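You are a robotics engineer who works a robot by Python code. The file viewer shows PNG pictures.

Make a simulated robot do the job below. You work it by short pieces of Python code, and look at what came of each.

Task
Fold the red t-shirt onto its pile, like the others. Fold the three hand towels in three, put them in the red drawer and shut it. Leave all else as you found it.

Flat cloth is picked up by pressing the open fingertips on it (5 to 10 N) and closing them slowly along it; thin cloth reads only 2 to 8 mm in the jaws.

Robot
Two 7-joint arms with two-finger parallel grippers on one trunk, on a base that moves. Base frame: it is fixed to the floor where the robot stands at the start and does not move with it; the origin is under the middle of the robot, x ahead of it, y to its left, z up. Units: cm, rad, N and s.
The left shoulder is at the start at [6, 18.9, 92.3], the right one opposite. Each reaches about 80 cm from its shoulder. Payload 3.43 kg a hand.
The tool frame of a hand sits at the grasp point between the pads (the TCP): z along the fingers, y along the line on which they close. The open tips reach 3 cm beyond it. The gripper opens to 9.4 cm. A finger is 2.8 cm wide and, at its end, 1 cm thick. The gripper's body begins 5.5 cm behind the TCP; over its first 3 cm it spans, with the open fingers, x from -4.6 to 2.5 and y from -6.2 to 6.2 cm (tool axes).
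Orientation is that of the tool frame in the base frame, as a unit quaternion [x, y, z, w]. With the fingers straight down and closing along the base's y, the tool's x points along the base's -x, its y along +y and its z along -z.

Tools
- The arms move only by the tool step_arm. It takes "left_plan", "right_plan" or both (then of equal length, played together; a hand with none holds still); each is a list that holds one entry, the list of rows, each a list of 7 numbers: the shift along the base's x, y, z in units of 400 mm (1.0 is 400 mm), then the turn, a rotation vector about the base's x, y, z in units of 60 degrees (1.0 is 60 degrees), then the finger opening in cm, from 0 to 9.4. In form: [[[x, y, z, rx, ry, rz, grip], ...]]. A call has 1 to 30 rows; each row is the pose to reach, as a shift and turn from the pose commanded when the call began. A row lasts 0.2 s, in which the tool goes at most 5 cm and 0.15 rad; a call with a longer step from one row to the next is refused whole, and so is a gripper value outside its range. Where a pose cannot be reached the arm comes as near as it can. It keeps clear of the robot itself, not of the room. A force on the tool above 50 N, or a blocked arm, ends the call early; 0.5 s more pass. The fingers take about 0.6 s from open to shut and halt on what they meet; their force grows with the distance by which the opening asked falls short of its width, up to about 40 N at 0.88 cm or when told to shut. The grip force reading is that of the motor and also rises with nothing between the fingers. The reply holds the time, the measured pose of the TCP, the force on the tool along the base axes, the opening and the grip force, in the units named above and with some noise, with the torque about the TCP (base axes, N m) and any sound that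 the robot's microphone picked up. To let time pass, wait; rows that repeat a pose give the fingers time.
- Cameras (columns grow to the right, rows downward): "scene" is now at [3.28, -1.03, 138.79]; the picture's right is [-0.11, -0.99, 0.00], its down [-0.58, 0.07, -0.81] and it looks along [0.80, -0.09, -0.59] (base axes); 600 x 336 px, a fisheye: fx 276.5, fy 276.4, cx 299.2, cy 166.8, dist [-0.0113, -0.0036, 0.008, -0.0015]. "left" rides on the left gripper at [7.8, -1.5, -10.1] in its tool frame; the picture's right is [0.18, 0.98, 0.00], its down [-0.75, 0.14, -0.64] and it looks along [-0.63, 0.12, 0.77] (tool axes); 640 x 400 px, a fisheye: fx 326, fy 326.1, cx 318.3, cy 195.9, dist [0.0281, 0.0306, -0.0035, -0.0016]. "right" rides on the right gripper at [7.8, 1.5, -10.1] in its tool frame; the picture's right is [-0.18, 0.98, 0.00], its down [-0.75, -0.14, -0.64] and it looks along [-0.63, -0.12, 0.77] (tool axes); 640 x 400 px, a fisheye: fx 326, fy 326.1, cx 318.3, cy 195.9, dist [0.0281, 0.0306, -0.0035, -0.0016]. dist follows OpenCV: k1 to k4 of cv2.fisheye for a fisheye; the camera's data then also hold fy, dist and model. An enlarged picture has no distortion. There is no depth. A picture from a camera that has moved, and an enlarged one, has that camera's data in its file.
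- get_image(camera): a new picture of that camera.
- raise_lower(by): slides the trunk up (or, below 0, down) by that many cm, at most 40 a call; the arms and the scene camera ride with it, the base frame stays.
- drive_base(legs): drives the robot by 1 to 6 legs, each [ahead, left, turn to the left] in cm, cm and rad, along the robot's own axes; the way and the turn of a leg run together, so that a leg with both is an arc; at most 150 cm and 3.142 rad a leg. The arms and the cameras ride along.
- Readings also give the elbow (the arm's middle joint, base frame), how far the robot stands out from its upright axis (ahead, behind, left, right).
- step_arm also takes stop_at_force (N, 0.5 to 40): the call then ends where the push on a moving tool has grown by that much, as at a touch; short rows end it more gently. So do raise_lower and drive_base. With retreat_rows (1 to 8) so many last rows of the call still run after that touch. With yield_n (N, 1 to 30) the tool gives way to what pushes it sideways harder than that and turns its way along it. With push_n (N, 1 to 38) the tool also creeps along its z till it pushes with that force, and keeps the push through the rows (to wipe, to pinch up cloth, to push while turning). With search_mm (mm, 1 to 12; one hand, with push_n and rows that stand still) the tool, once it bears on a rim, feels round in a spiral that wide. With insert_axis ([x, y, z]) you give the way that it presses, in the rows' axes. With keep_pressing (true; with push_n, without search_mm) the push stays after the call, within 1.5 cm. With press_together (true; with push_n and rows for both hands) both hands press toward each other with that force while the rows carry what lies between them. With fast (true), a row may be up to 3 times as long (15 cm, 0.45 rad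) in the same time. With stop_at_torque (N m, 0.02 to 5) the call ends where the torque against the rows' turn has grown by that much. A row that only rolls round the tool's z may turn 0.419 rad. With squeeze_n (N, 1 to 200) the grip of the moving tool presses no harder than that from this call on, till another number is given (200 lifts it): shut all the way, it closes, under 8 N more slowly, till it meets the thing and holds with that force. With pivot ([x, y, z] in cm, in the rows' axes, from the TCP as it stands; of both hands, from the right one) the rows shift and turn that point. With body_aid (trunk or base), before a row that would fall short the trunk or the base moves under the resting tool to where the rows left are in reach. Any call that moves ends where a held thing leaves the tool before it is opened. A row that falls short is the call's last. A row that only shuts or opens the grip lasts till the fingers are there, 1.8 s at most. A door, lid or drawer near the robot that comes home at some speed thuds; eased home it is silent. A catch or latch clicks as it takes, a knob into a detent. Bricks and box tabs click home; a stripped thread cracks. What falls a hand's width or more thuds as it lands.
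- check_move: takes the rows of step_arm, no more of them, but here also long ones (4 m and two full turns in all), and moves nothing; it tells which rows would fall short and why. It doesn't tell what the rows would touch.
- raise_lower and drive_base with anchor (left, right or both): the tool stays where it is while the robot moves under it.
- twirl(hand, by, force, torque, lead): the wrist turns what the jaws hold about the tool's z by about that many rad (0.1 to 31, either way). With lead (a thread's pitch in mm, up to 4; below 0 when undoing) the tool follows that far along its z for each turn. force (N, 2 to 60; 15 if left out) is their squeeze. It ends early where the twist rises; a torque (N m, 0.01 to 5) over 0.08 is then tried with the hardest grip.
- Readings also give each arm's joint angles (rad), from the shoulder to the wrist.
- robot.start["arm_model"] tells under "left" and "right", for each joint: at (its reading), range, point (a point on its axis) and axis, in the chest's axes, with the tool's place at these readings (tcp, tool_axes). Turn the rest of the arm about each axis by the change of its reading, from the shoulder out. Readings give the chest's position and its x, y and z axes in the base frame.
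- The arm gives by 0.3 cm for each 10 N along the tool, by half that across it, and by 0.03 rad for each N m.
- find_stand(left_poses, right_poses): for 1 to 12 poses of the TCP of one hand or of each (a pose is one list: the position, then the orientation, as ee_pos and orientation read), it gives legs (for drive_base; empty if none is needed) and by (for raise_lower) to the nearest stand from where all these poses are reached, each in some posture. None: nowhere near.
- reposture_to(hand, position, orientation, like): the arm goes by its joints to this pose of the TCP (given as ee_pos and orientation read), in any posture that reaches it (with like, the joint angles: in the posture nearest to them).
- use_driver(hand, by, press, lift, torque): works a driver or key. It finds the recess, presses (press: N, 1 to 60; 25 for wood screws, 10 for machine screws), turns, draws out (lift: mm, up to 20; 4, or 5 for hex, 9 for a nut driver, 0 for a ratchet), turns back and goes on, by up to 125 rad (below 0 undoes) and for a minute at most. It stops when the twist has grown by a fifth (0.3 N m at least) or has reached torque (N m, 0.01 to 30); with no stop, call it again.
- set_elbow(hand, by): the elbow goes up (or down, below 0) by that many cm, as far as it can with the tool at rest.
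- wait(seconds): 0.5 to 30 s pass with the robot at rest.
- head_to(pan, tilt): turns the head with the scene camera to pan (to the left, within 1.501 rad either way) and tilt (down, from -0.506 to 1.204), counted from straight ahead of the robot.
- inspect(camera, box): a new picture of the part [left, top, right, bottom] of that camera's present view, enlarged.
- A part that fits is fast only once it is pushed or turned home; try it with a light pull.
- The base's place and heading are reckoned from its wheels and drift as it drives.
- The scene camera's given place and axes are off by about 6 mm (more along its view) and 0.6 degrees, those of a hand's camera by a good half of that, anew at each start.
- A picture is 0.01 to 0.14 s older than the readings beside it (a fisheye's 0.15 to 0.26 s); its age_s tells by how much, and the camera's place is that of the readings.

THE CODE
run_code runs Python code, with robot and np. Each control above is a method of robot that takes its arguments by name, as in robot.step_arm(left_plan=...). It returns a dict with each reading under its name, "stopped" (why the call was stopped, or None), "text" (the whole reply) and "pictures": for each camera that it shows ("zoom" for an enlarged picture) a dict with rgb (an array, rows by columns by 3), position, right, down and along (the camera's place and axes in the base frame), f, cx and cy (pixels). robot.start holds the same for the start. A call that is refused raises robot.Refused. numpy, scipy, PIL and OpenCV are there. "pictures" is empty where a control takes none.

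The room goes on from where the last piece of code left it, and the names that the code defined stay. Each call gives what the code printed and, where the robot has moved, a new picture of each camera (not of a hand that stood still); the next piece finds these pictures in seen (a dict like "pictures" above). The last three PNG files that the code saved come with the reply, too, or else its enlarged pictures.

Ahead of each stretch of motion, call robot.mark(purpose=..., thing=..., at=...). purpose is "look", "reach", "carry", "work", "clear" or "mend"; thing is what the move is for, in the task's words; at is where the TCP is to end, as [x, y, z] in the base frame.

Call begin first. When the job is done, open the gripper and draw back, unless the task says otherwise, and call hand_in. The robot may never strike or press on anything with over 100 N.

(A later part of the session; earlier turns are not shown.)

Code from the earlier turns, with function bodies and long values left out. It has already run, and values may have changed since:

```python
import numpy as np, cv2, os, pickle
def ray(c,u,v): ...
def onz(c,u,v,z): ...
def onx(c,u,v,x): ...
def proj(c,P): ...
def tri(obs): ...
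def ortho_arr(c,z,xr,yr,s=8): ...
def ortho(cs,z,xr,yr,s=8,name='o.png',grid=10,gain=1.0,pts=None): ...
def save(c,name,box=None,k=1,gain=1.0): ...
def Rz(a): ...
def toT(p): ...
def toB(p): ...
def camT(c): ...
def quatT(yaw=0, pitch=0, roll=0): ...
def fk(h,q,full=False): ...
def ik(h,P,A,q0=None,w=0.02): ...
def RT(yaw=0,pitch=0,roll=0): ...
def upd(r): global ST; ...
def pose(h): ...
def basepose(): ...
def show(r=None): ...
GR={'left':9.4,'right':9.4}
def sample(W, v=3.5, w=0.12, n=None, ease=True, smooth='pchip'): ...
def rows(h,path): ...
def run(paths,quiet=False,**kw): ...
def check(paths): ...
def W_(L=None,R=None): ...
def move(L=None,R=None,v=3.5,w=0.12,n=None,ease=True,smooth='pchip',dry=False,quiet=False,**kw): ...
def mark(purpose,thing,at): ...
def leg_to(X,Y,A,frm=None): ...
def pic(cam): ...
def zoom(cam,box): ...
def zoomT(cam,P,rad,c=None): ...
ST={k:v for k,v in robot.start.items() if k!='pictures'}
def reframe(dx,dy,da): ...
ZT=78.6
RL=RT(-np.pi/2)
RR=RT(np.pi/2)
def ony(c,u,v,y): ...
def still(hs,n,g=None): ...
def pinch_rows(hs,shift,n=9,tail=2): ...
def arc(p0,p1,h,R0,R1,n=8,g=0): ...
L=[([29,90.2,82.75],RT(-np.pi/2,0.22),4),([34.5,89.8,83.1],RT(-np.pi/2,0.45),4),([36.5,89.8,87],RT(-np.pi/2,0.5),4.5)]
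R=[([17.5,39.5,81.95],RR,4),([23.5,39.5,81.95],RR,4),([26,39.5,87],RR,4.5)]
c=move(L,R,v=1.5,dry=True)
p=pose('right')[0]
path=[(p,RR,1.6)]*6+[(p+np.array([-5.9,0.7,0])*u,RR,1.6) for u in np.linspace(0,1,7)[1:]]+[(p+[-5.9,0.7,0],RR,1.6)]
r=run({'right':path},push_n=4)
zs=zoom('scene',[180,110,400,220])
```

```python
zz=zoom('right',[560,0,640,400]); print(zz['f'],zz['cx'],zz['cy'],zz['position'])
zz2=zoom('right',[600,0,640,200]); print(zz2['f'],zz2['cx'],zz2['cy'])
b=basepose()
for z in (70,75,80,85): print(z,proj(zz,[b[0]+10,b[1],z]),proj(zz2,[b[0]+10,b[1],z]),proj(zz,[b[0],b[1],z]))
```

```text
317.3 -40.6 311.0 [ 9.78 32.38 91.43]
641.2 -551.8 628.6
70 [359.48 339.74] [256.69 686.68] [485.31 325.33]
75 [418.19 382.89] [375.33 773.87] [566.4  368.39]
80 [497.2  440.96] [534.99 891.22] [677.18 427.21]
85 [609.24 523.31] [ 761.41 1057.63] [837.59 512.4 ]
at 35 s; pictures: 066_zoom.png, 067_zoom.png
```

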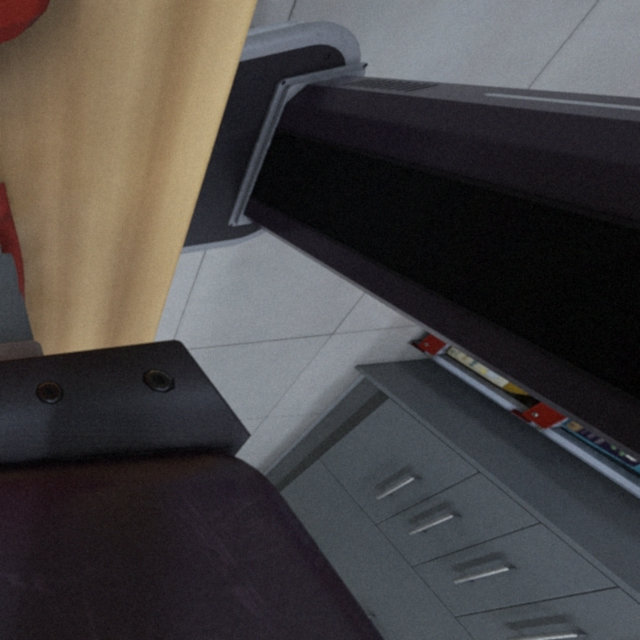

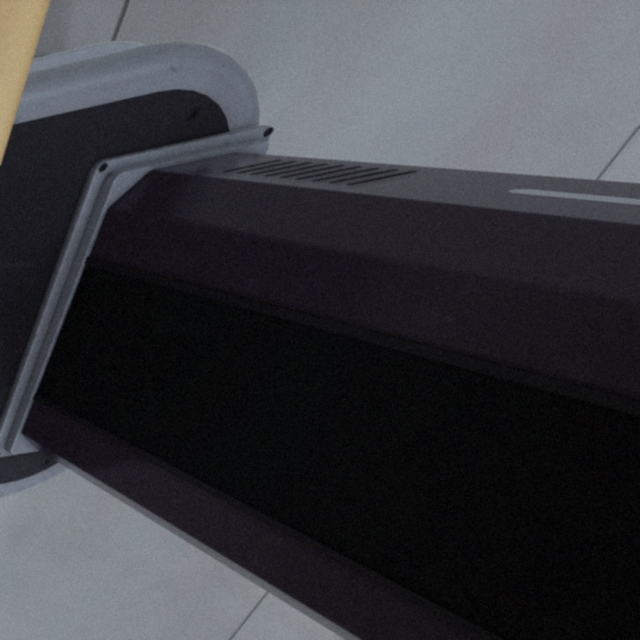

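```python
mark('reach','red t-shirt',[57.5,89.6,91])
r=move([([25.3,85.9,91],RL,4)],[([11.3,39.8,84],RR,2),([13.5,36.5,91],RR,4)],quiet=True)
r=upd(robot.drive_base(legs=[leg_to(-1,64,0)])); show(r)
```

```text
Traceback (most recent call last):
  File "code27", line 2, in <module>
    r=move([([25.3,85.9,91],RL,4)],[([11.3,39.8,84],RR,2),([13.5,36.5,91],RR,4)],quiet=True)
ValueError: The length of `y` along `axis`=0 doesn't match the length of `x`
at 35 s; pictures: none, as the robot has not moved
```

```python
mark('reach','red t-shirt',[57.5,89.6,91])
r=move([([34,89,88.5],RT(-np.pi/2,0.38),4.3),([25.3,85.9,91],RL,4)],[([11.3,39.8,84.5],RR,2),([13.5,36.5,91],RR,4)],quiet=True)
r=upd(robot.drive_base(legs=[leg_to(-1,64,0)])); show(r)
```

```text
left p [58.03 88.7  91.17] z-ax [ 0.  0. -1.] y-ax [ 1.   -0.01  0.  ] F [ 0.2 -0.1  0.2] gap 3.99 gf 0.1
right p [45.38 39.51 90.97] z-ax [-0.  0. -1.] y-ax [-1.    0.01  0.  ] F [-0.1  0.1 -0.2] gap 3.89 gf 0.0
t 39.4 base [-0.61 64.31 -0.  ] chest z 112.27
at 39 s; pictures: scene, right, left
```

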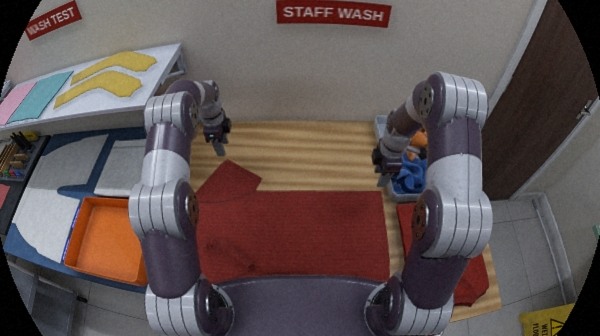

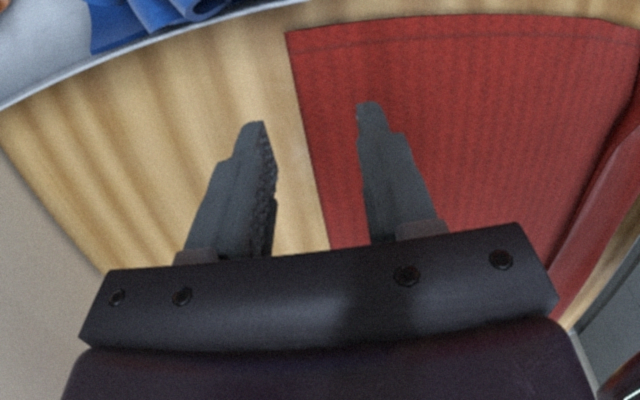

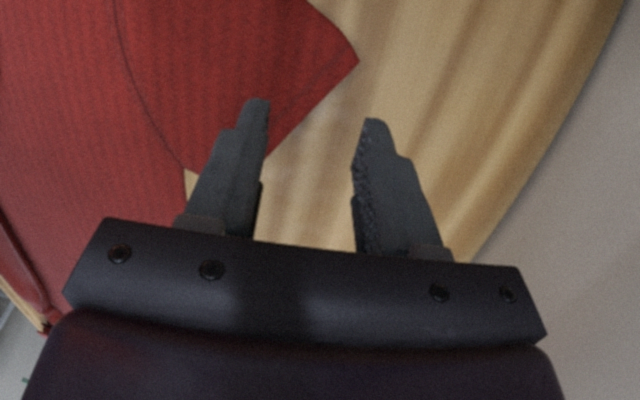

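```python
C={k:camT(v) for k,v in seen.items()}
ZT=78.4
print('tip',onz(C['left'],359,61,ZT),'hem',onz(C['right'],285,32,ZT),onz(C['right'],329,248,ZT))
zs=zoom('scene',[180,105,450,290])
ortho(zs,ZT,(10,85),(-5,115),s=8,name='a.png',gain=1.4,grid=5)
zt=zoom('scene',[365,110,445,210])
zu=zoom('right',[0,0,320,120])
```

```text
tip [60.64 90.49 78.4 ] hem [46.8 35.8 78.4] [47.72 57.72 78.4 ]
at 39 s; pictures: a.png
```

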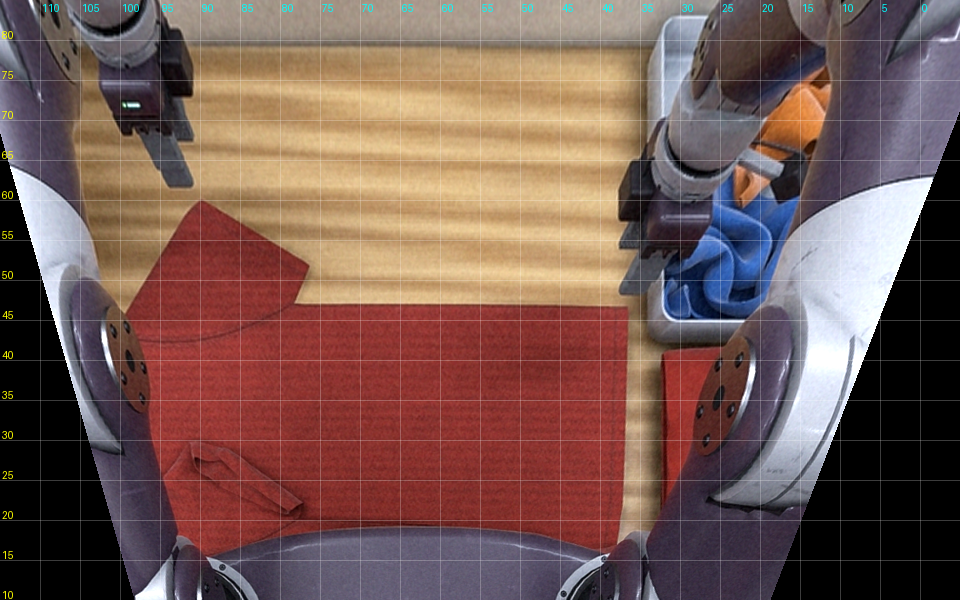

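```python
mark('reach','red t-shirt',[58.6,90,81.5])
r=move([([58.5,90.0,82.5],RL,3.2)],[([45.3,38.2,82.2],RR,3.0)],v=2.5,quiet=True)
r=run(still(['left','right'],7),push_n=7,keep_pressing=True)
zl=zoom('left',[220,40,420,200]);zr=zoom('right',[220,40,420,200])
```

```text
left p [58.65 90.02 81.43] z-ax [ 0. -0. -1.] y-ax [1. 0. 0.] F [-0.8  0.1  6.6] gap 3.09 gf 0.1
right p [45.41 38.17 81.09] z-ax [-0. -0. -1.] y-ax [-1.  0.  0.] F [0.6 0.4 8.1] gap 2.92 gf 0.0
t 42.7 base [-0.6 64.3 -0. ] chest z 112.31
  > left joints allow a turn about the tool's z of: [1.222, -4.712]
  > right joints allow a turn about the tool's z of: [4.712, -1.222]
at 43 s; pictures: scene, right, left, 076_zoom.png, 077_zoom.png
```

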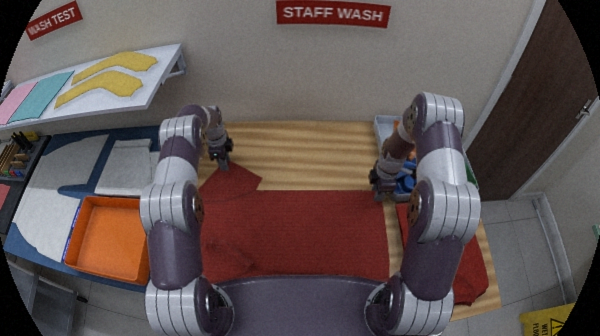

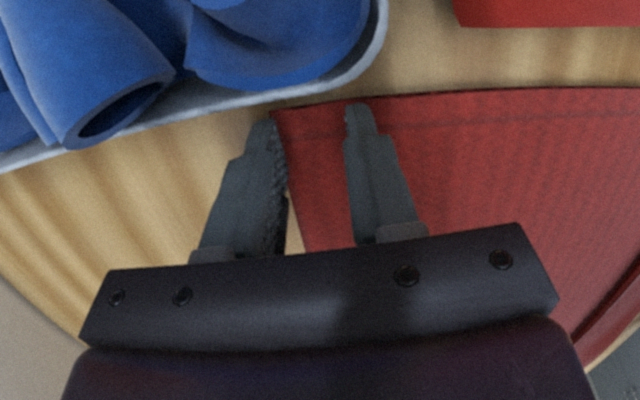

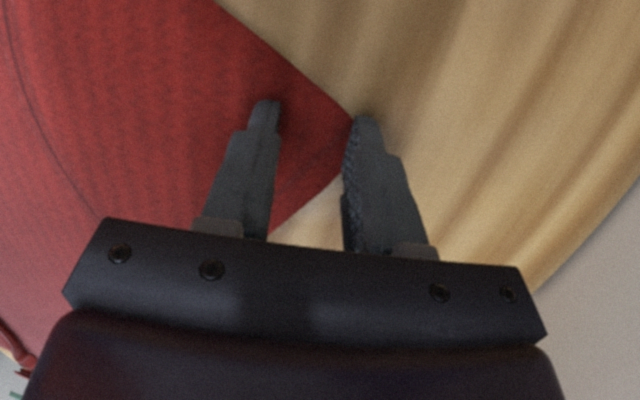

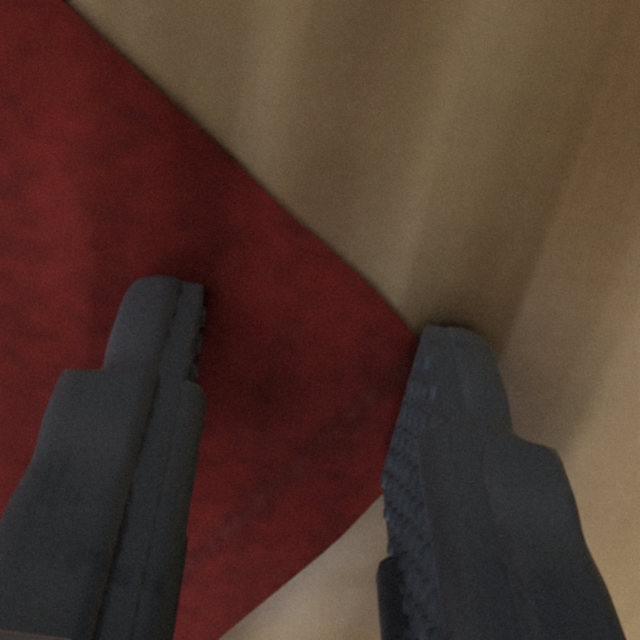

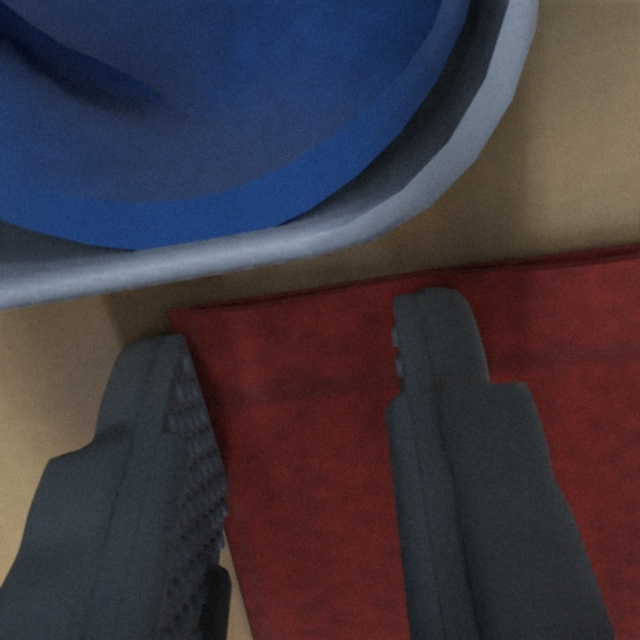

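```python
mark('work','red t-shirt',[57.3,90,81.4])
r=run(pinch_rows(['left','right'],{'left':[-1.3,0,0],'right':[-1.2,0,0]},n=7,tail=2),push_n=7)
GR['left']=GR['right']=0
zl=zoom('left',[240,50,400,180]);zr=zoom('right',[240,50,400,180])
```

```text
left p [57.52 90.03 81.43] z-ax [ 0.  0. -1.] y-ax [ 1. -0.  0.] F [ 2.  -0.8  6.8] gap 0.23 gf 4.5
right p [44.39 38.17 81.07] z-ax [ 0. -0. -1.] y-ax [-1.  0. -0.] F [2.1 0.3 7. ] gap 0.55 gf 7.3
t 44.7 base [-0.6  64.31 -0.  ] chest z 112.3
  > left joints allow a turn about the tool's z of: [1.222, -4.712]
  > right joints allow a turn about the tool's z of: [4.712, -1.222]
at 45 s; pictures: scene, right, left, 080_zoom.png, 081_zoom.png
```

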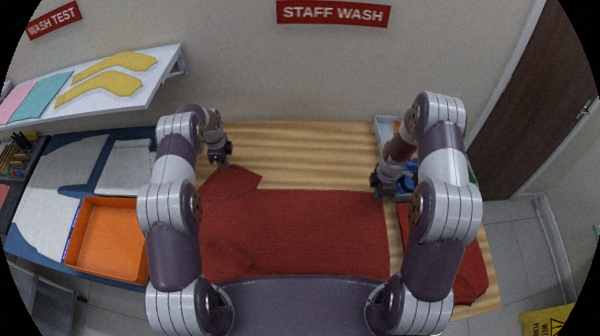

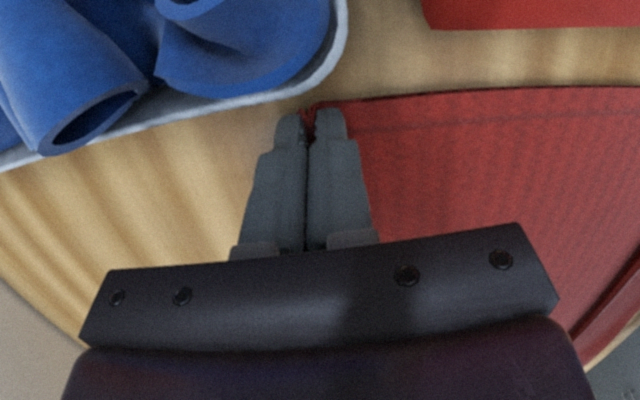

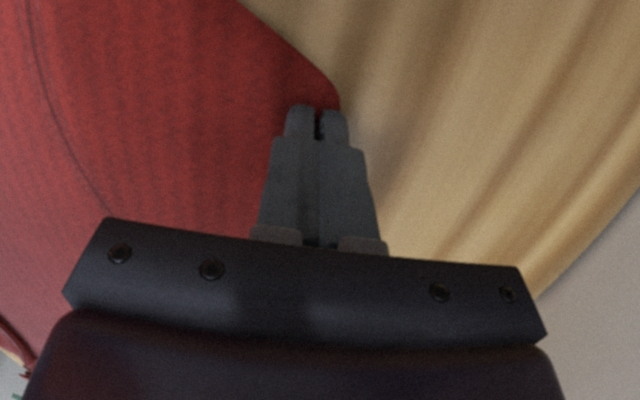

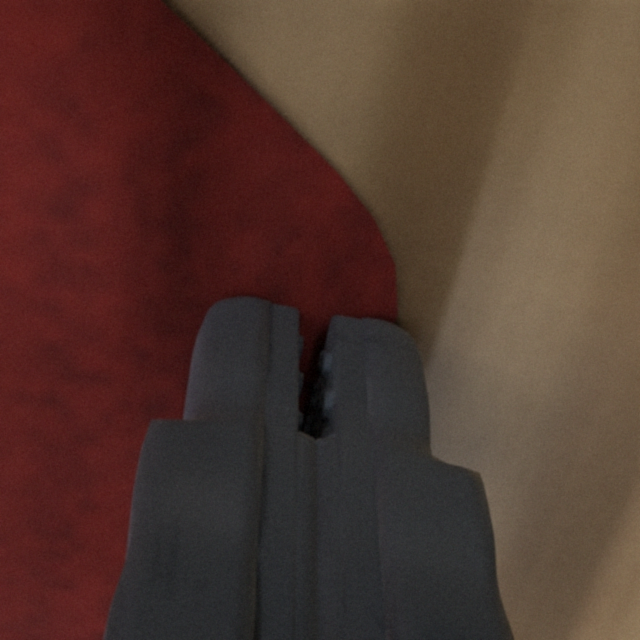

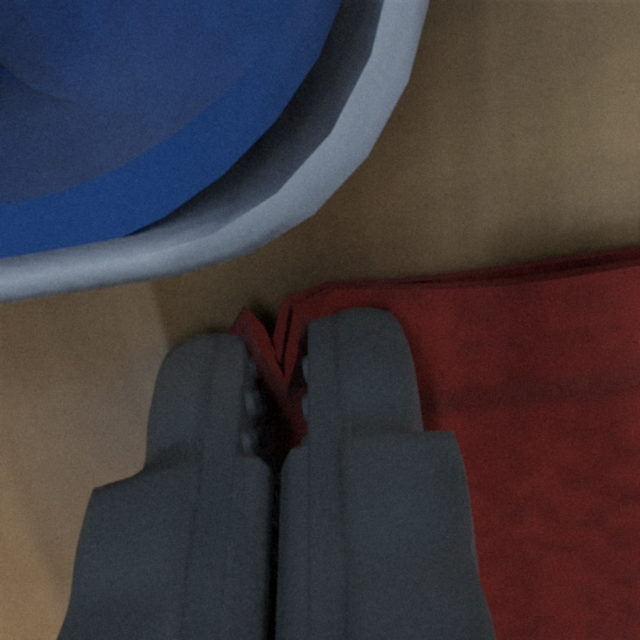

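```python
XF=35.7
def arcpt(xf,s,phi,y,z0,R,k=0.95):
    tip=np.array([xf+s*np.cos(phi),y,z0+k*s*np.sin(phi)])
    return tip-3*R[:,2]
def far(phis):
    L=[];R=[]
    for f in phis:
        pt=0.6*f/np.pi
        a=RT(-np.pi/2,pt);b=RT(np.pi/2,pt)
        L.append((arcpt(XF,21.8,f,90.0,78.5+1.9*f/np.pi,a,0.9),a,0));R.append((arcpt(XF,8.7,f,38.2,78.2+1.6*f/np.pi,b,0.92),b,0))
    return L,R
L,R=far([0.15,0.3,0.45])
mark('work','red t-shirt',[13,90,83])
r=move(L,R,v=2.8)
```

```text
left p [54.86 89.95 89.94] z-ax [ 0.08 -0.   -1.  ] y-ax [1.   0.   0.08] F [0.3 0.  0. ] gap 0.21 gf 5.1
right p [43.17 38.2  84.72] z-ax [ 0.08  0.   -1.  ] y-ax [-1.   -0.   -0.08] F [ 0.4  0.6 -0.5] gap 0.55 gf 6.6
t 46.3 base [-0.6  64.31 -0.  ] chest z 112.29
  > left joints allow a turn about the tool's z of: [1.222, -4.712]
  > right joints allow a turn about the tool's z of: [4.887, -1.047]
at 47 s; pictures: scene, right, left
```

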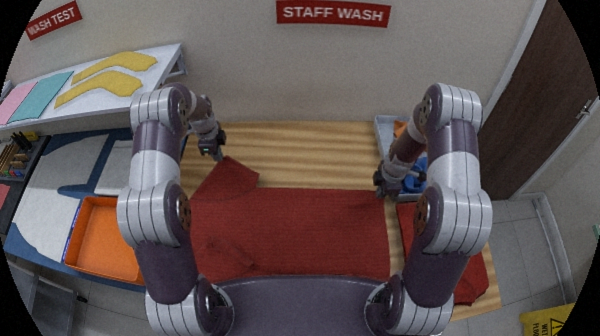

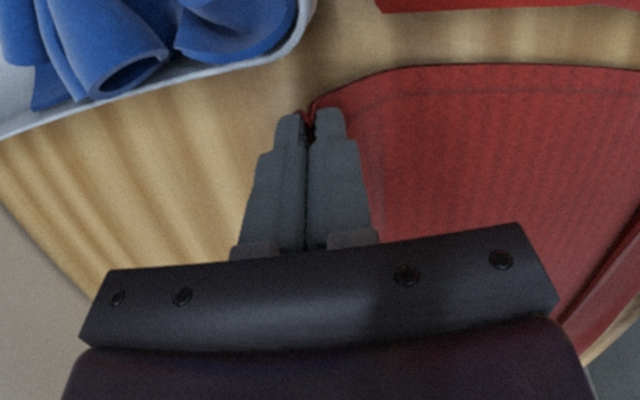

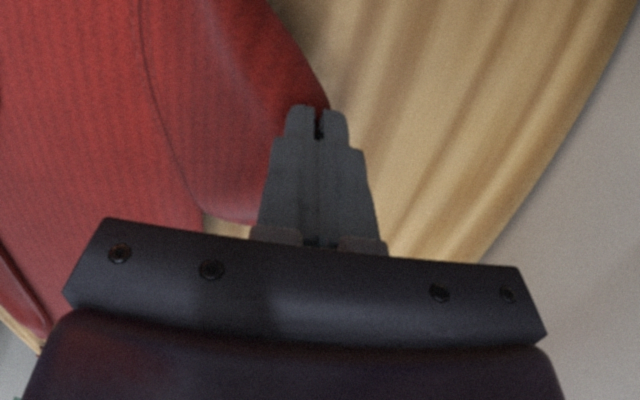

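```python
L,R=far(np.linspace(0.45,1.6,5)[1:])
r=move(L,R,v=3,quiet=True)
r=upd(robot.drive_base(legs=[leg_to(-19,62,0)],anchor='both')); show(r)
L,R=far(np.linspace(1.6,np.pi,7)[1:])
move(L,R,v=2.8,dry=True)
```

```text
left p [ 34.3   90.16 101.93] z-ax [ 0.3  -0.01 -0.95] y-ax [ 0.95 -0.    0.3 ] F [0.3 1.  0.6] gap 0.21 gf 5.3
right p [34.49 38.3  89.84] z-ax [ 0.3   0.   -0.95] y-ax [-0.95  0.   -0.3 ] F [ 0.   0.4 -0.4] gap 0.53 gf 6.2
t 54.1 base [-19.31  61.85  -0.  ] chest z 112.61
14 rows: left hand would fall short: row 8, 9, 10, 11, 12, 13, 14 (row 8: joint 2, 7 at its end (1 is at the shoulder); short by 1.9 cm and 0.017 rad; another posture of the arm reaches the last pose; with body_aid the robot looks for a place from which the rows are in reach)
right hand would fall short: row 10, 11, 12, 13, 14 (row 10: joint 3, 7 at its end (1 is at the shoulder); short by 0.7 cm and 0.017 rad; another posture of the arm reaches the last pose; with body_aid the robot looks for a place from which the rows are in reach)
at 54 s; pictures: scene, right, left
```

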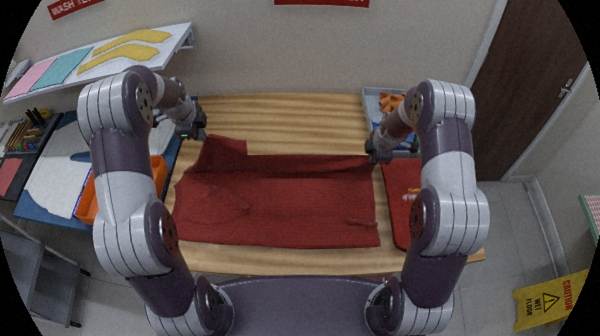

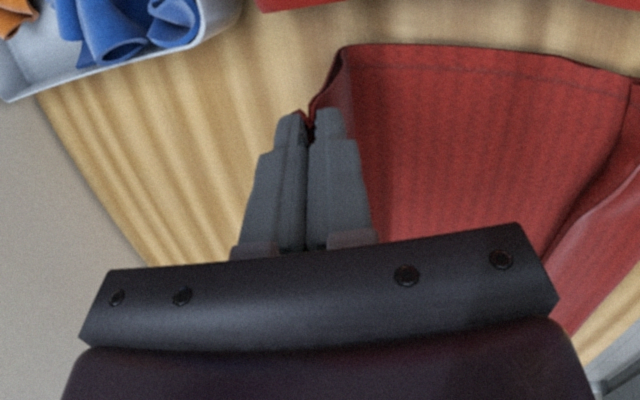

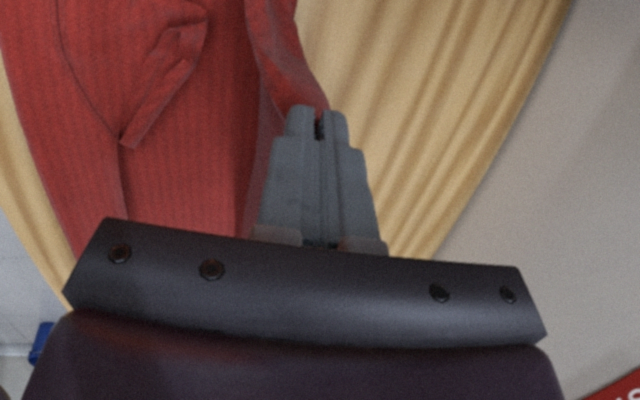

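```python
print(ST['left_joint angles'],ST['right_joint angles'])
def far2(phis,pl,pr):
    L=[];R=[]
    for f in phis:
        u=(f-1.6)/(np.pi-1.6)
        a=RT(-np.pi/2,0.305+(pl-0.305)*u);b=RT(np.pi/2,0.305+(pr-0.305)*u)
        L.append((arcpt(XF,21.8,f,90.0,78.5+1.9*f/np.pi,a,0.9),a,0));R.append((arcpt(XF,8.7,f,38.2,78.2+1.6*f/np.pi,b,0.92),b,0))
    return L,R
for pl,pr in ((0.3,0.35),(0.15,0.3),(0,0.25)):
    L,R=far2(np.linspace(1.6,np.pi,7)[1:],pl,pr); move(L,R,v=2.8,dry=True)
zs=zoom('scene',[160,110,410,270])
```

```text
[0.229, 0.4, 0.325, 1.567, 0.14, 0.552, -1.908] [0.115, 0.606, 0.428, 1.564, 0.173, 0.237, -1.85]
14 rows: left hand would fall short: row 12, 13, 14 (row 12: joint 2, 7 at its end (1 is at the shoulder); short by 2.7 cm and 0.017 rad; another posture of the arm reaches the last pose; with body_aid the robot looks for a place from which the rows are in reach)
14 rows: every row is in reach
13 rows: every row is in reach
at 54 s; pictures: scene, 092_zoom.png
```

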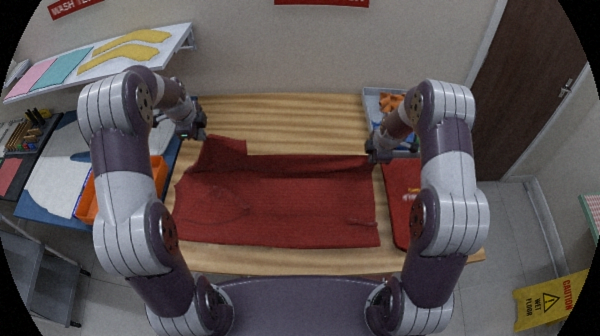

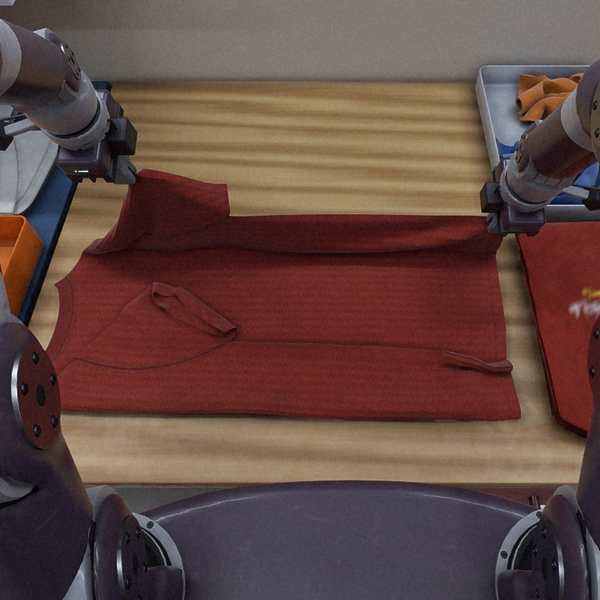

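```python
L,R=far2(np.linspace(1.6,np.pi,7)[1:],0.15,0.3)
r=move(L,R,v=3.0)
zs=zoom('scene',[160,130,410,270])
ortho(zs,ZT,(0,50),(30,112),s=12,name='a.png',gain=1.6,grid=5)
```

```text
left p [13.4  90.02 83.36] z-ax [ 0.15  0.   -0.99] y-ax [0.99 0.   0.15] F [0.4 0.7 0.6] gap 0.21 gf 4.8
right p [26.1  38.18 82.66] z-ax [ 0.3   0.   -0.96] y-ax [-0.96  0.   -0.3 ] F [ 0.2  0.1 -0.3] gap 0.53 gf 6.2
t 57.3 base [-19.3   61.85  -0.  ] chest z 112.62
  > left joints allow a turn about the tool's z of: [0.873, -6.283]
  > right joints allow a turn about the tool's z of: [6.283, -1.047]
at 57 s; pictures: scene, right, left, a.png
```

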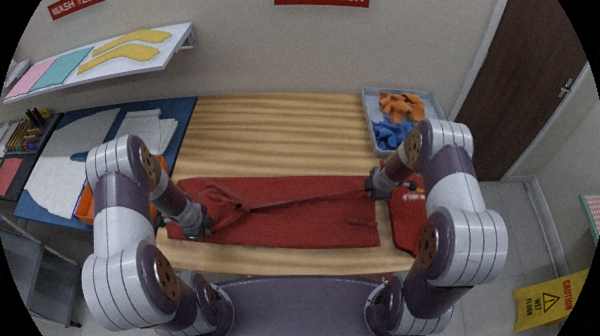

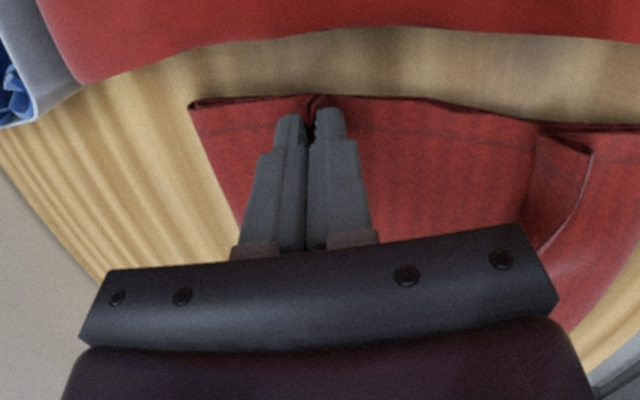

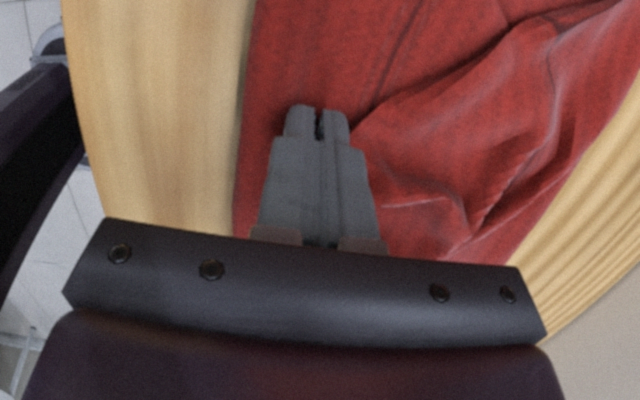

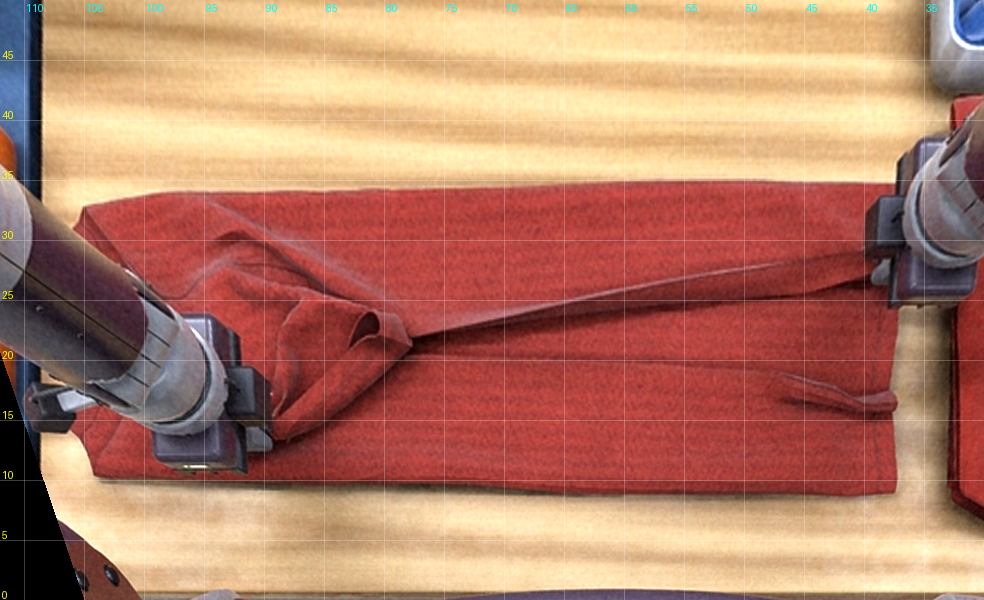

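```python
za=zoom('scene',[170,165,270,250])
zb=zoom('left',[330,0,640,280])
zc=zoom('right',[170,40,420,260])
```

```text
at 57 s; pictures: 097_zoom.png, 098_zoom.png, 099_zoom.png
```

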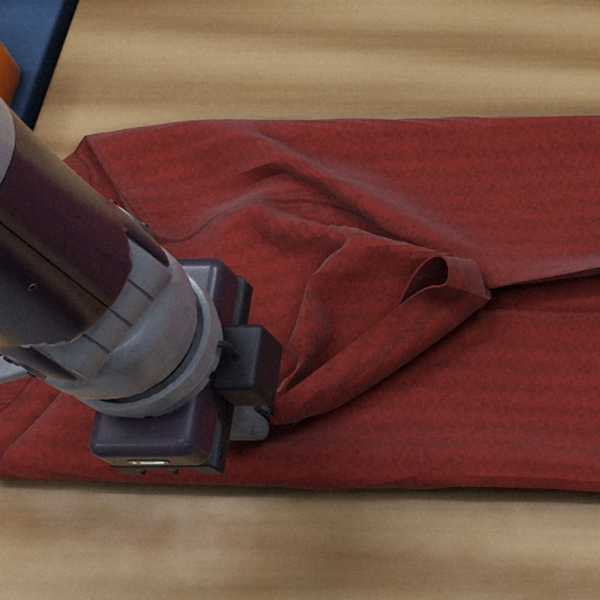

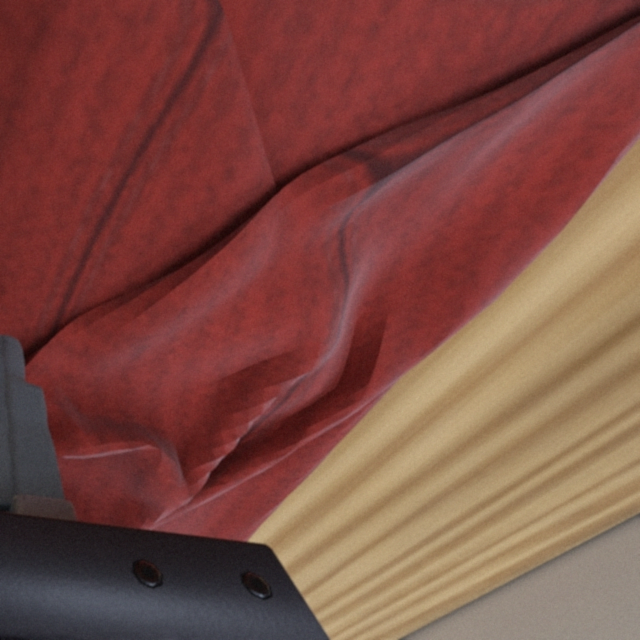

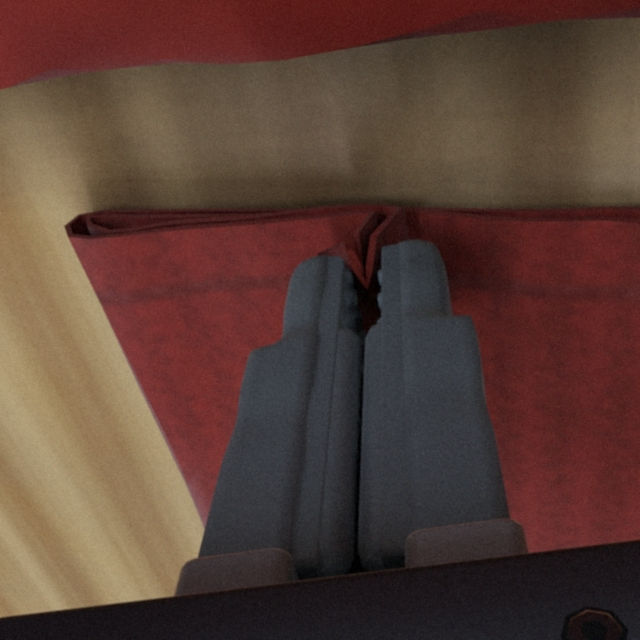

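```python
mark('clear','red t-shirt',[12,90,92])
a=pose('left')[1];b=pose('right')[1]
r=move([([12.4,90,83.4],a,2.2),([11.5,90,86],RT(-np.pi/2,0.08),3),([12,90,92],RL,4)],[([24.9,38.2,82.8],b,2.6),([23.0,38.2,84.8],b,3.2),([24,39,91],RT(np.pi/2,0.1),4)],v=1.8)
zs=zoom('scene',[160,130,410,270])
ortho(zs,ZT,(0,50),(30,112),s=12,name='a.png',gain=1.6,grid=5)
```

```text
left p [12.06 90.01 92.04] z-ax [-0. -0. -1.] y-ax [ 1.  0. -0.] F [0.7 0.2 0.2] gap 3.93 gf 0.1
right p [24.   39.05 91.02] z-ax [ 0.1 -0.  -1. ] y-ax [-1.  -0.  -0.1] F [ 0.3 -0.2  0. ] gap 3.97 gf 0.1
t 59.7 base [-19.3   61.85  -0.  ] chest z 112.96
  > left joints allow a turn about the tool's z of: [1.047, -4.887]
  > right joints allow a turn about the tool's z of: [4.712, -1.222]
at 60 s; pictures: scene, right, left, a.png
```

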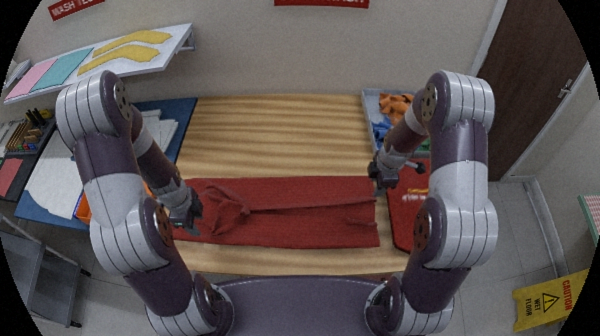

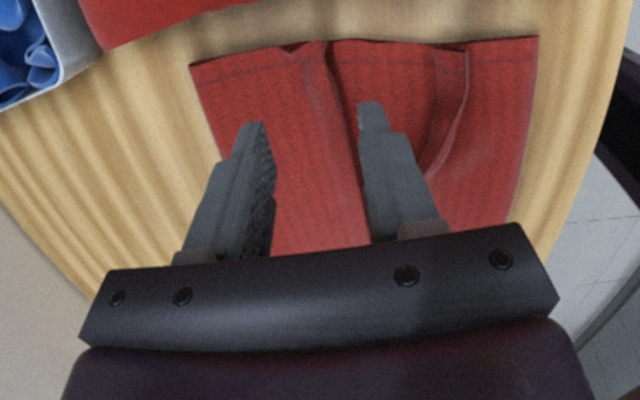

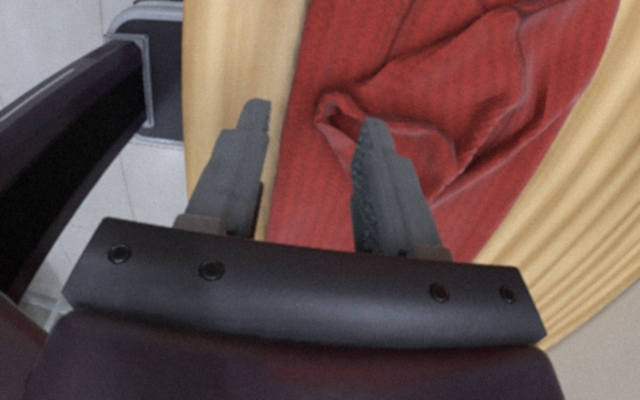

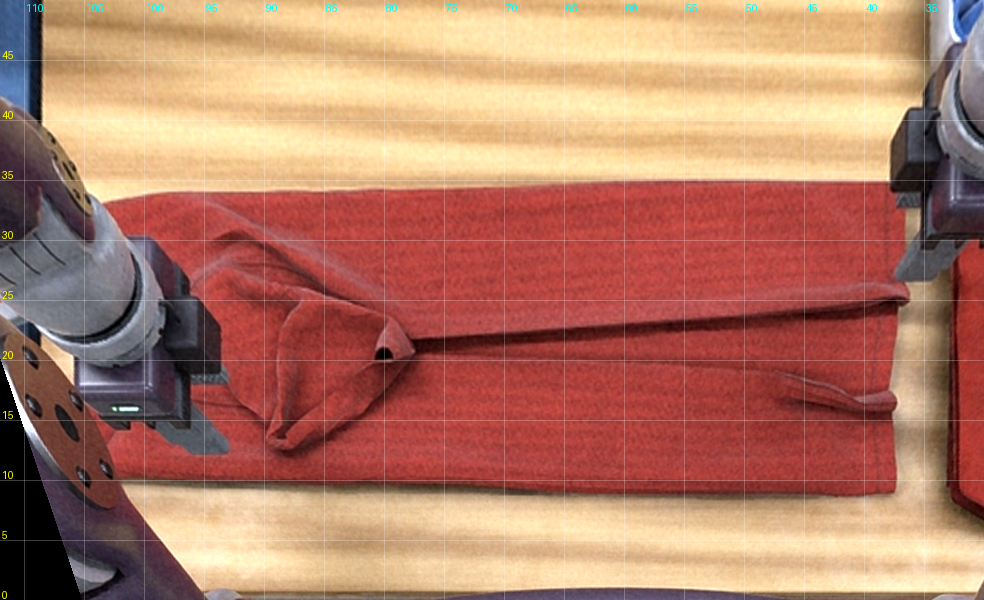

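```python
R0=RT(0)
mark('reach','red t-shirt',[10.9,39.3,86])
r=upd(robot.drive_base(legs=[leg_to(-15.5,44.5,0)])); show(r)
L=[([13,55,91],RT(-0.8),3.6),([10.9,39.3,85.5],R0,3.6)];R=[([31,30,91],RT(0.8),3.6),([32.9,39.3,85.5],R0,3.6)]
c=move(L,R,dry=True)
```

```text
left p [15.81 72.51 92.1 ] z-ax [-0. -0. -1.] y-ax [ 1.  0. -0.] F [0.3 0.  0. ] gap 3.93 gf 0.0
right p [27.7  21.52 90.99] z-ax [ 0.1  0.  -1. ] y-ax [-1.   0.  -0.1] F [-0.3  0.  -0.5] gap 3.97 gf 0.0
t 61.6 base [-15.61  44.72  -0.  ] chest z 112.95
16 rows: left hand would fall short: row 14, 15, 16 (row 14: the arm would meet the robot's body; short by 2.5 cm and 0.122 rad; the last pose is in reach with the trunk moved by 5.0 cm; with body_aid the robot looks for a place from which the rows are in reach)
at 62 s; pictures: scene, right, left
```

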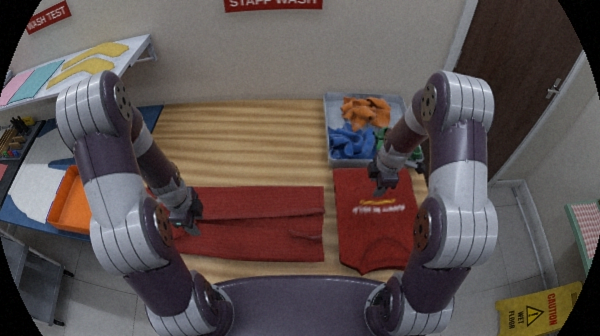

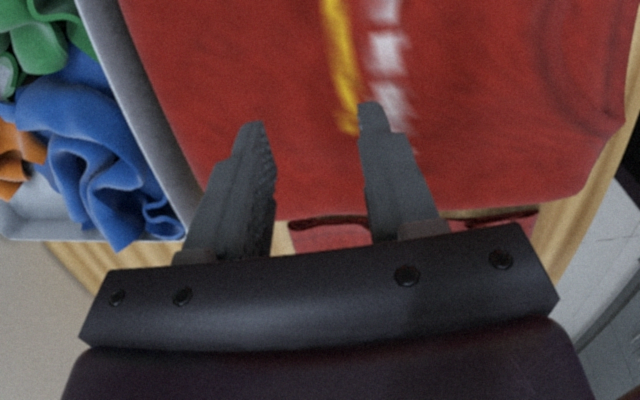

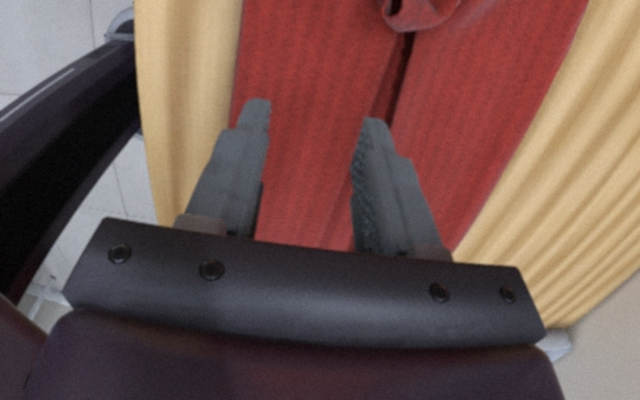

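```python
def ikT(h,p,R,b,cz,q0=None):
    M=Rz(-b[2]);P=M@(np.array(p,float)-[b[0],b[1],cz]);return ik(h,P,M@R,q0)
def okT(h,p,R,b,cz):
    q,e,er=ikT(h,p,R,b,cz);return (e<0.15 and er<0.01),q
for cz in (113,120):
  for th in (0.45,0.6):
    b=[-20,0,th];o=[]
    for u,z,rl in ((-2,81.3,0),(3,92,-0.1),(9,103,-0.2),(14,94,-0.3),(18,83,-0.45),(18,82,0)):
        a,ql=okT('left',[10.9,u,z],RT(0,0,rl),b,cz);c,qr=okT('right',[32.9,u,z],RT(0,0,rl),b,cz)
        o.append((u,z,a,c,round(ql[5],2),round(qr[5],2)))
    print(cz,th,o)
print(RT(0,0,-0.3)[:,2])
```

```text
113 0.45 [(-2, 81.3, np.True_, np.True_, np.float64(0.35), np.float64(0.38)), (3, 92, np.True_, np.True_, np.float64(0.45), np.float64(0.69)), (9, 103, np.True_, np.False_, np.float64(0.72), np.float64(0.95)), (14, 94, np.True_, np.False_, np.float64(0.56), np.float64(0.95)), (18, 83, np.True_, np.False_, np.float64(0.59), np.float64(0.95)), (18, 82, np.True_, np.True_, np.float64(0.19), np.float64(0.71))]
113 0.6 [(-2, 81.3, np.True_, np.True_, np.float64(0.41), np.float64(0.3)), (3, 92, np.True_, np.True_, np.float64(0.51), np.float64(0.62)), (9, 103, np.True_, np.False_, np.float64(0.77), np.float64(0.95)), (14, 94, np.True_, np.False_, np.float64(0.61), np.float64(0.95)), (18, 83, np.True_, np.False_, np.float64(0.61), np.float64(0.95)), (18, 82, np.True_, np.True_, np.float64(0.27), np.float64(0.6))]
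120 0.45 [(-2, 81.3, np.True_, np.True_, np.float64(0.27), np.float64(0.29)), (3, 92, np.True_, np.True_, np.float64(0.31), np.float64(0.56)), (9, 103, np.True_, np.True_, np.float64(0.53), np.float64(0.95)), (14, 94, np.True_, np.False_, np.float64(0.47), np.float64(0.95)), (18, 83, np.True_, np.False_, np.float64(0.53), np.float64(0.95)), (18, 82, np.True_, np.True_, np.float64(0.09), np.float64(0.66))]
120 0.6 [(-2, 81.3, np.True_, np.True_, np.float64(0.33), np.float64(0.21)), (3, 92, np.True_, np.True_, np.float64(0.37), np.float64(0.49)), (9, 103, np.True_, np.True_, np.float64(0.58), np.float64(0.88)), (14, 94, np.True_, np.True_, np.float64(0.5), np.float64(0.92)), (18, 83, np.True_, np.False_, np.float64(0.56), np.float64(0.95)), (18, 82, np.True_, np.True_, np.float64(0.17), np.float64(0.54))]
[ 0.   -0.3  -0.96]
at 62 s; pictures: none, as the robot has not moved
```

```python
r=upd(robot.drive_base(legs=[leg_to(-21,39.5,0.6)]))
r=upd(robot.raise_lower(by=7)); show(r)
L=[([8,55,94],RT(-0.4),3.6),([10.9,39.3,85.5],R0,3.6)];R=[([30,41,93],RT(0.9),3.6),([32.9,39.3,85.5],R0,3.6)]
c=move(L,R,dry=True)
if 'every row' in c['text']: r=move(L,R)
```

```text
left p [-11.08  80.02  98.99] z-ax [ 0. -0. -1.] y-ax [ 0.82  0.57 -0.  ] F [0.4 0.2 0.1] gap 3.93 gf 0.0
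right p [27.75 44.88 97.94] z-ax [ 0.08  0.06 -1.  ] y-ax [-0.82 -0.56 -0.1 ] F [ 0.5  0.2 -0.2] gap 3.97 gf 0.1
t 65.2 base [-20.57  39.29   0.61] chest z 119.93
21 rows: every row is in reach
left p [10.83 39.33 85.54] z-ax [ 0.    0.01 -1.  ] y-ax [0.   1.   0.01] F [0.2 0.5 0.4] gap 3.61 gf 0.1
right p [32.86 39.2  85.55] z-ax [-0. -0. -1.] y-ax [-0.  1. -0.] F [ 0.1  0.1 -0.2] gap 3.67 gf 0.1
t 70.4 base [-20.57  39.29   0.61] chest z 119.94
  > left joints allow a turn about the tool's z of: [3.491, -2.443]
  > right joints allow a turn about the tool's z of: [2.618, -3.316]
at 70 s; pictures: scene, right, left
```

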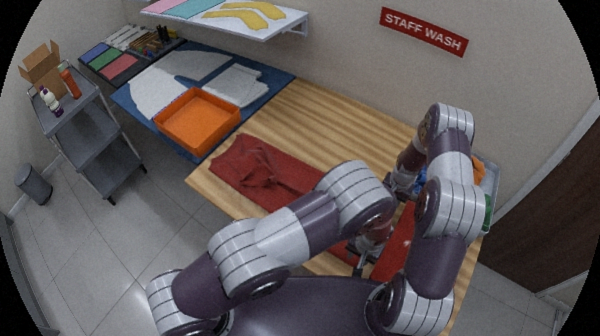

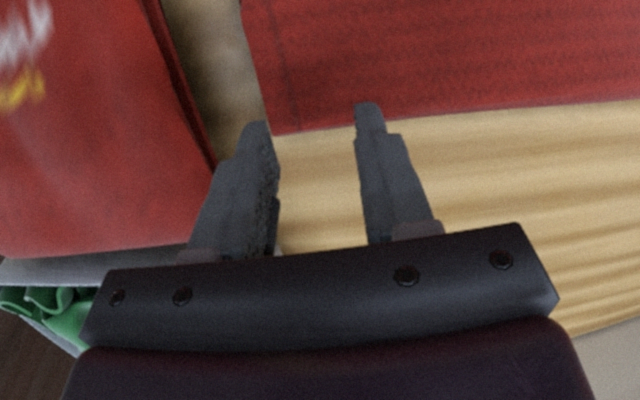

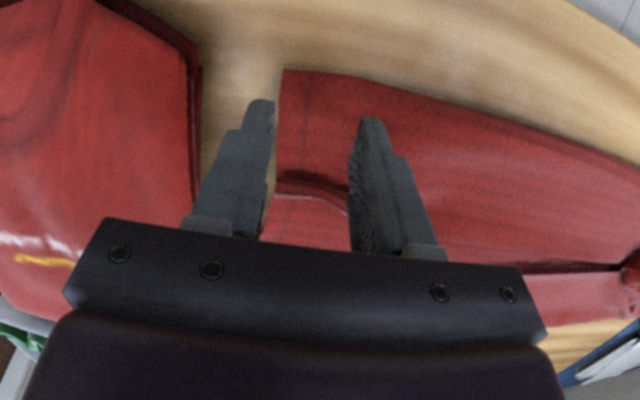

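```python
C={k:camT(v) for k,v in seen.items()}
print('near corner',onz(C['left'],284,69,78.7),onz(C['left'],276,170,78.7),onz(C['left'],360,78,78.7),onz(C['left'],500,115,78.7))
print('far corner',onz(C['right'],272,135,78.7),onz(C['right'],245,40,78.7),onz(C['right'],500,108,78.7))
zs=zoom('scene',[170,110,330,230])
ortho(zs,ZT,(-5,50),(60,115),s=14,name='a.png',gain=1.5,grid=5)
```

```text
near corner [ 8.74 37.21 78.7 ] [15.43 37.54 78.7 ] [ 8.5  41.32 78.7 ] [ 8.61 50.55 78.7 ]
far corner [33.74 36.21 78.7 ] [27.93 36.25 78.7 ] [34.05 50.18 78.7 ]
at 70 s; pictures: a.png
```

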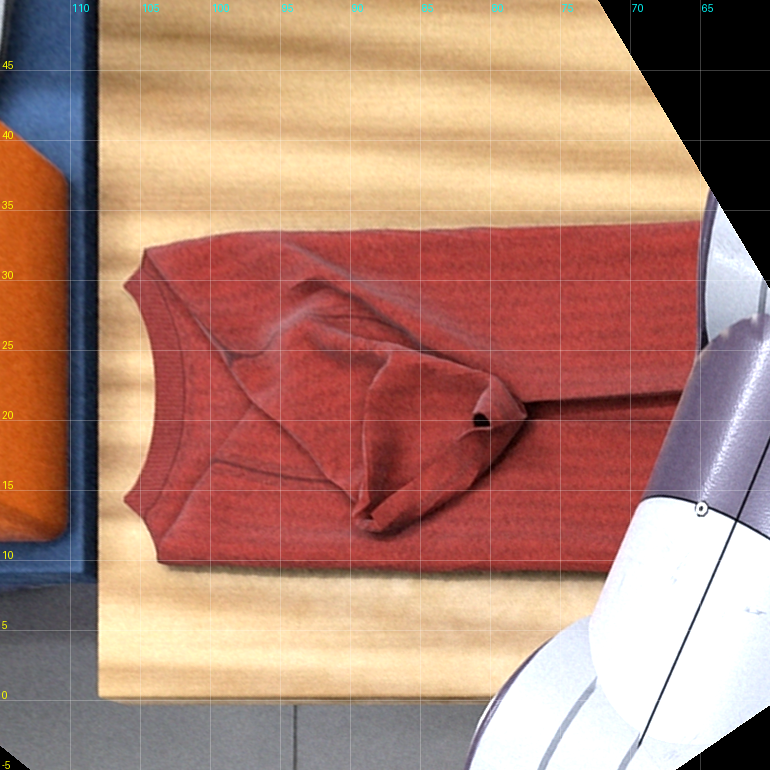

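```python
mark('reach','red t-shirt',[10.6,39.4,81.6])
r=move([([10.6,39.4,82.6],R0,3.6)],[([32.2,38.5,82.3],R0,3.6)],v=2.5,quiet=True)
r=run(still(['left','right'],7),push_n=7,keep_pressing=True)
zl=zoom('left',[220,40,420,200]);zr=zoom('right',[220,40,420,200])
```

```text
left p [10.66 39.39 81.61] z-ax [ 0.   -0.01 -1.  ] y-ax [ 0.    1.   -0.01] F [0.3 0.3 5.8] gap 3.61 gf 0.4
right p [32.17 38.55 81.41] z-ax [-0. -0. -1.] y-ax [-0.  1. -0.] F [-1.4 -0.8  6.4] gap 3.67 gf 0.1
t 73.6 base [-20.57  39.29   0.61] chest z 119.95
  > left joints allow a turn about the tool's z of: [3.491, -2.443]
  > right joints allow a turn about the tool's z of: [2.618, -3.316]
at 74 s; pictures: scene, right, left, 114_zoom.png, 115_zoom.png
```

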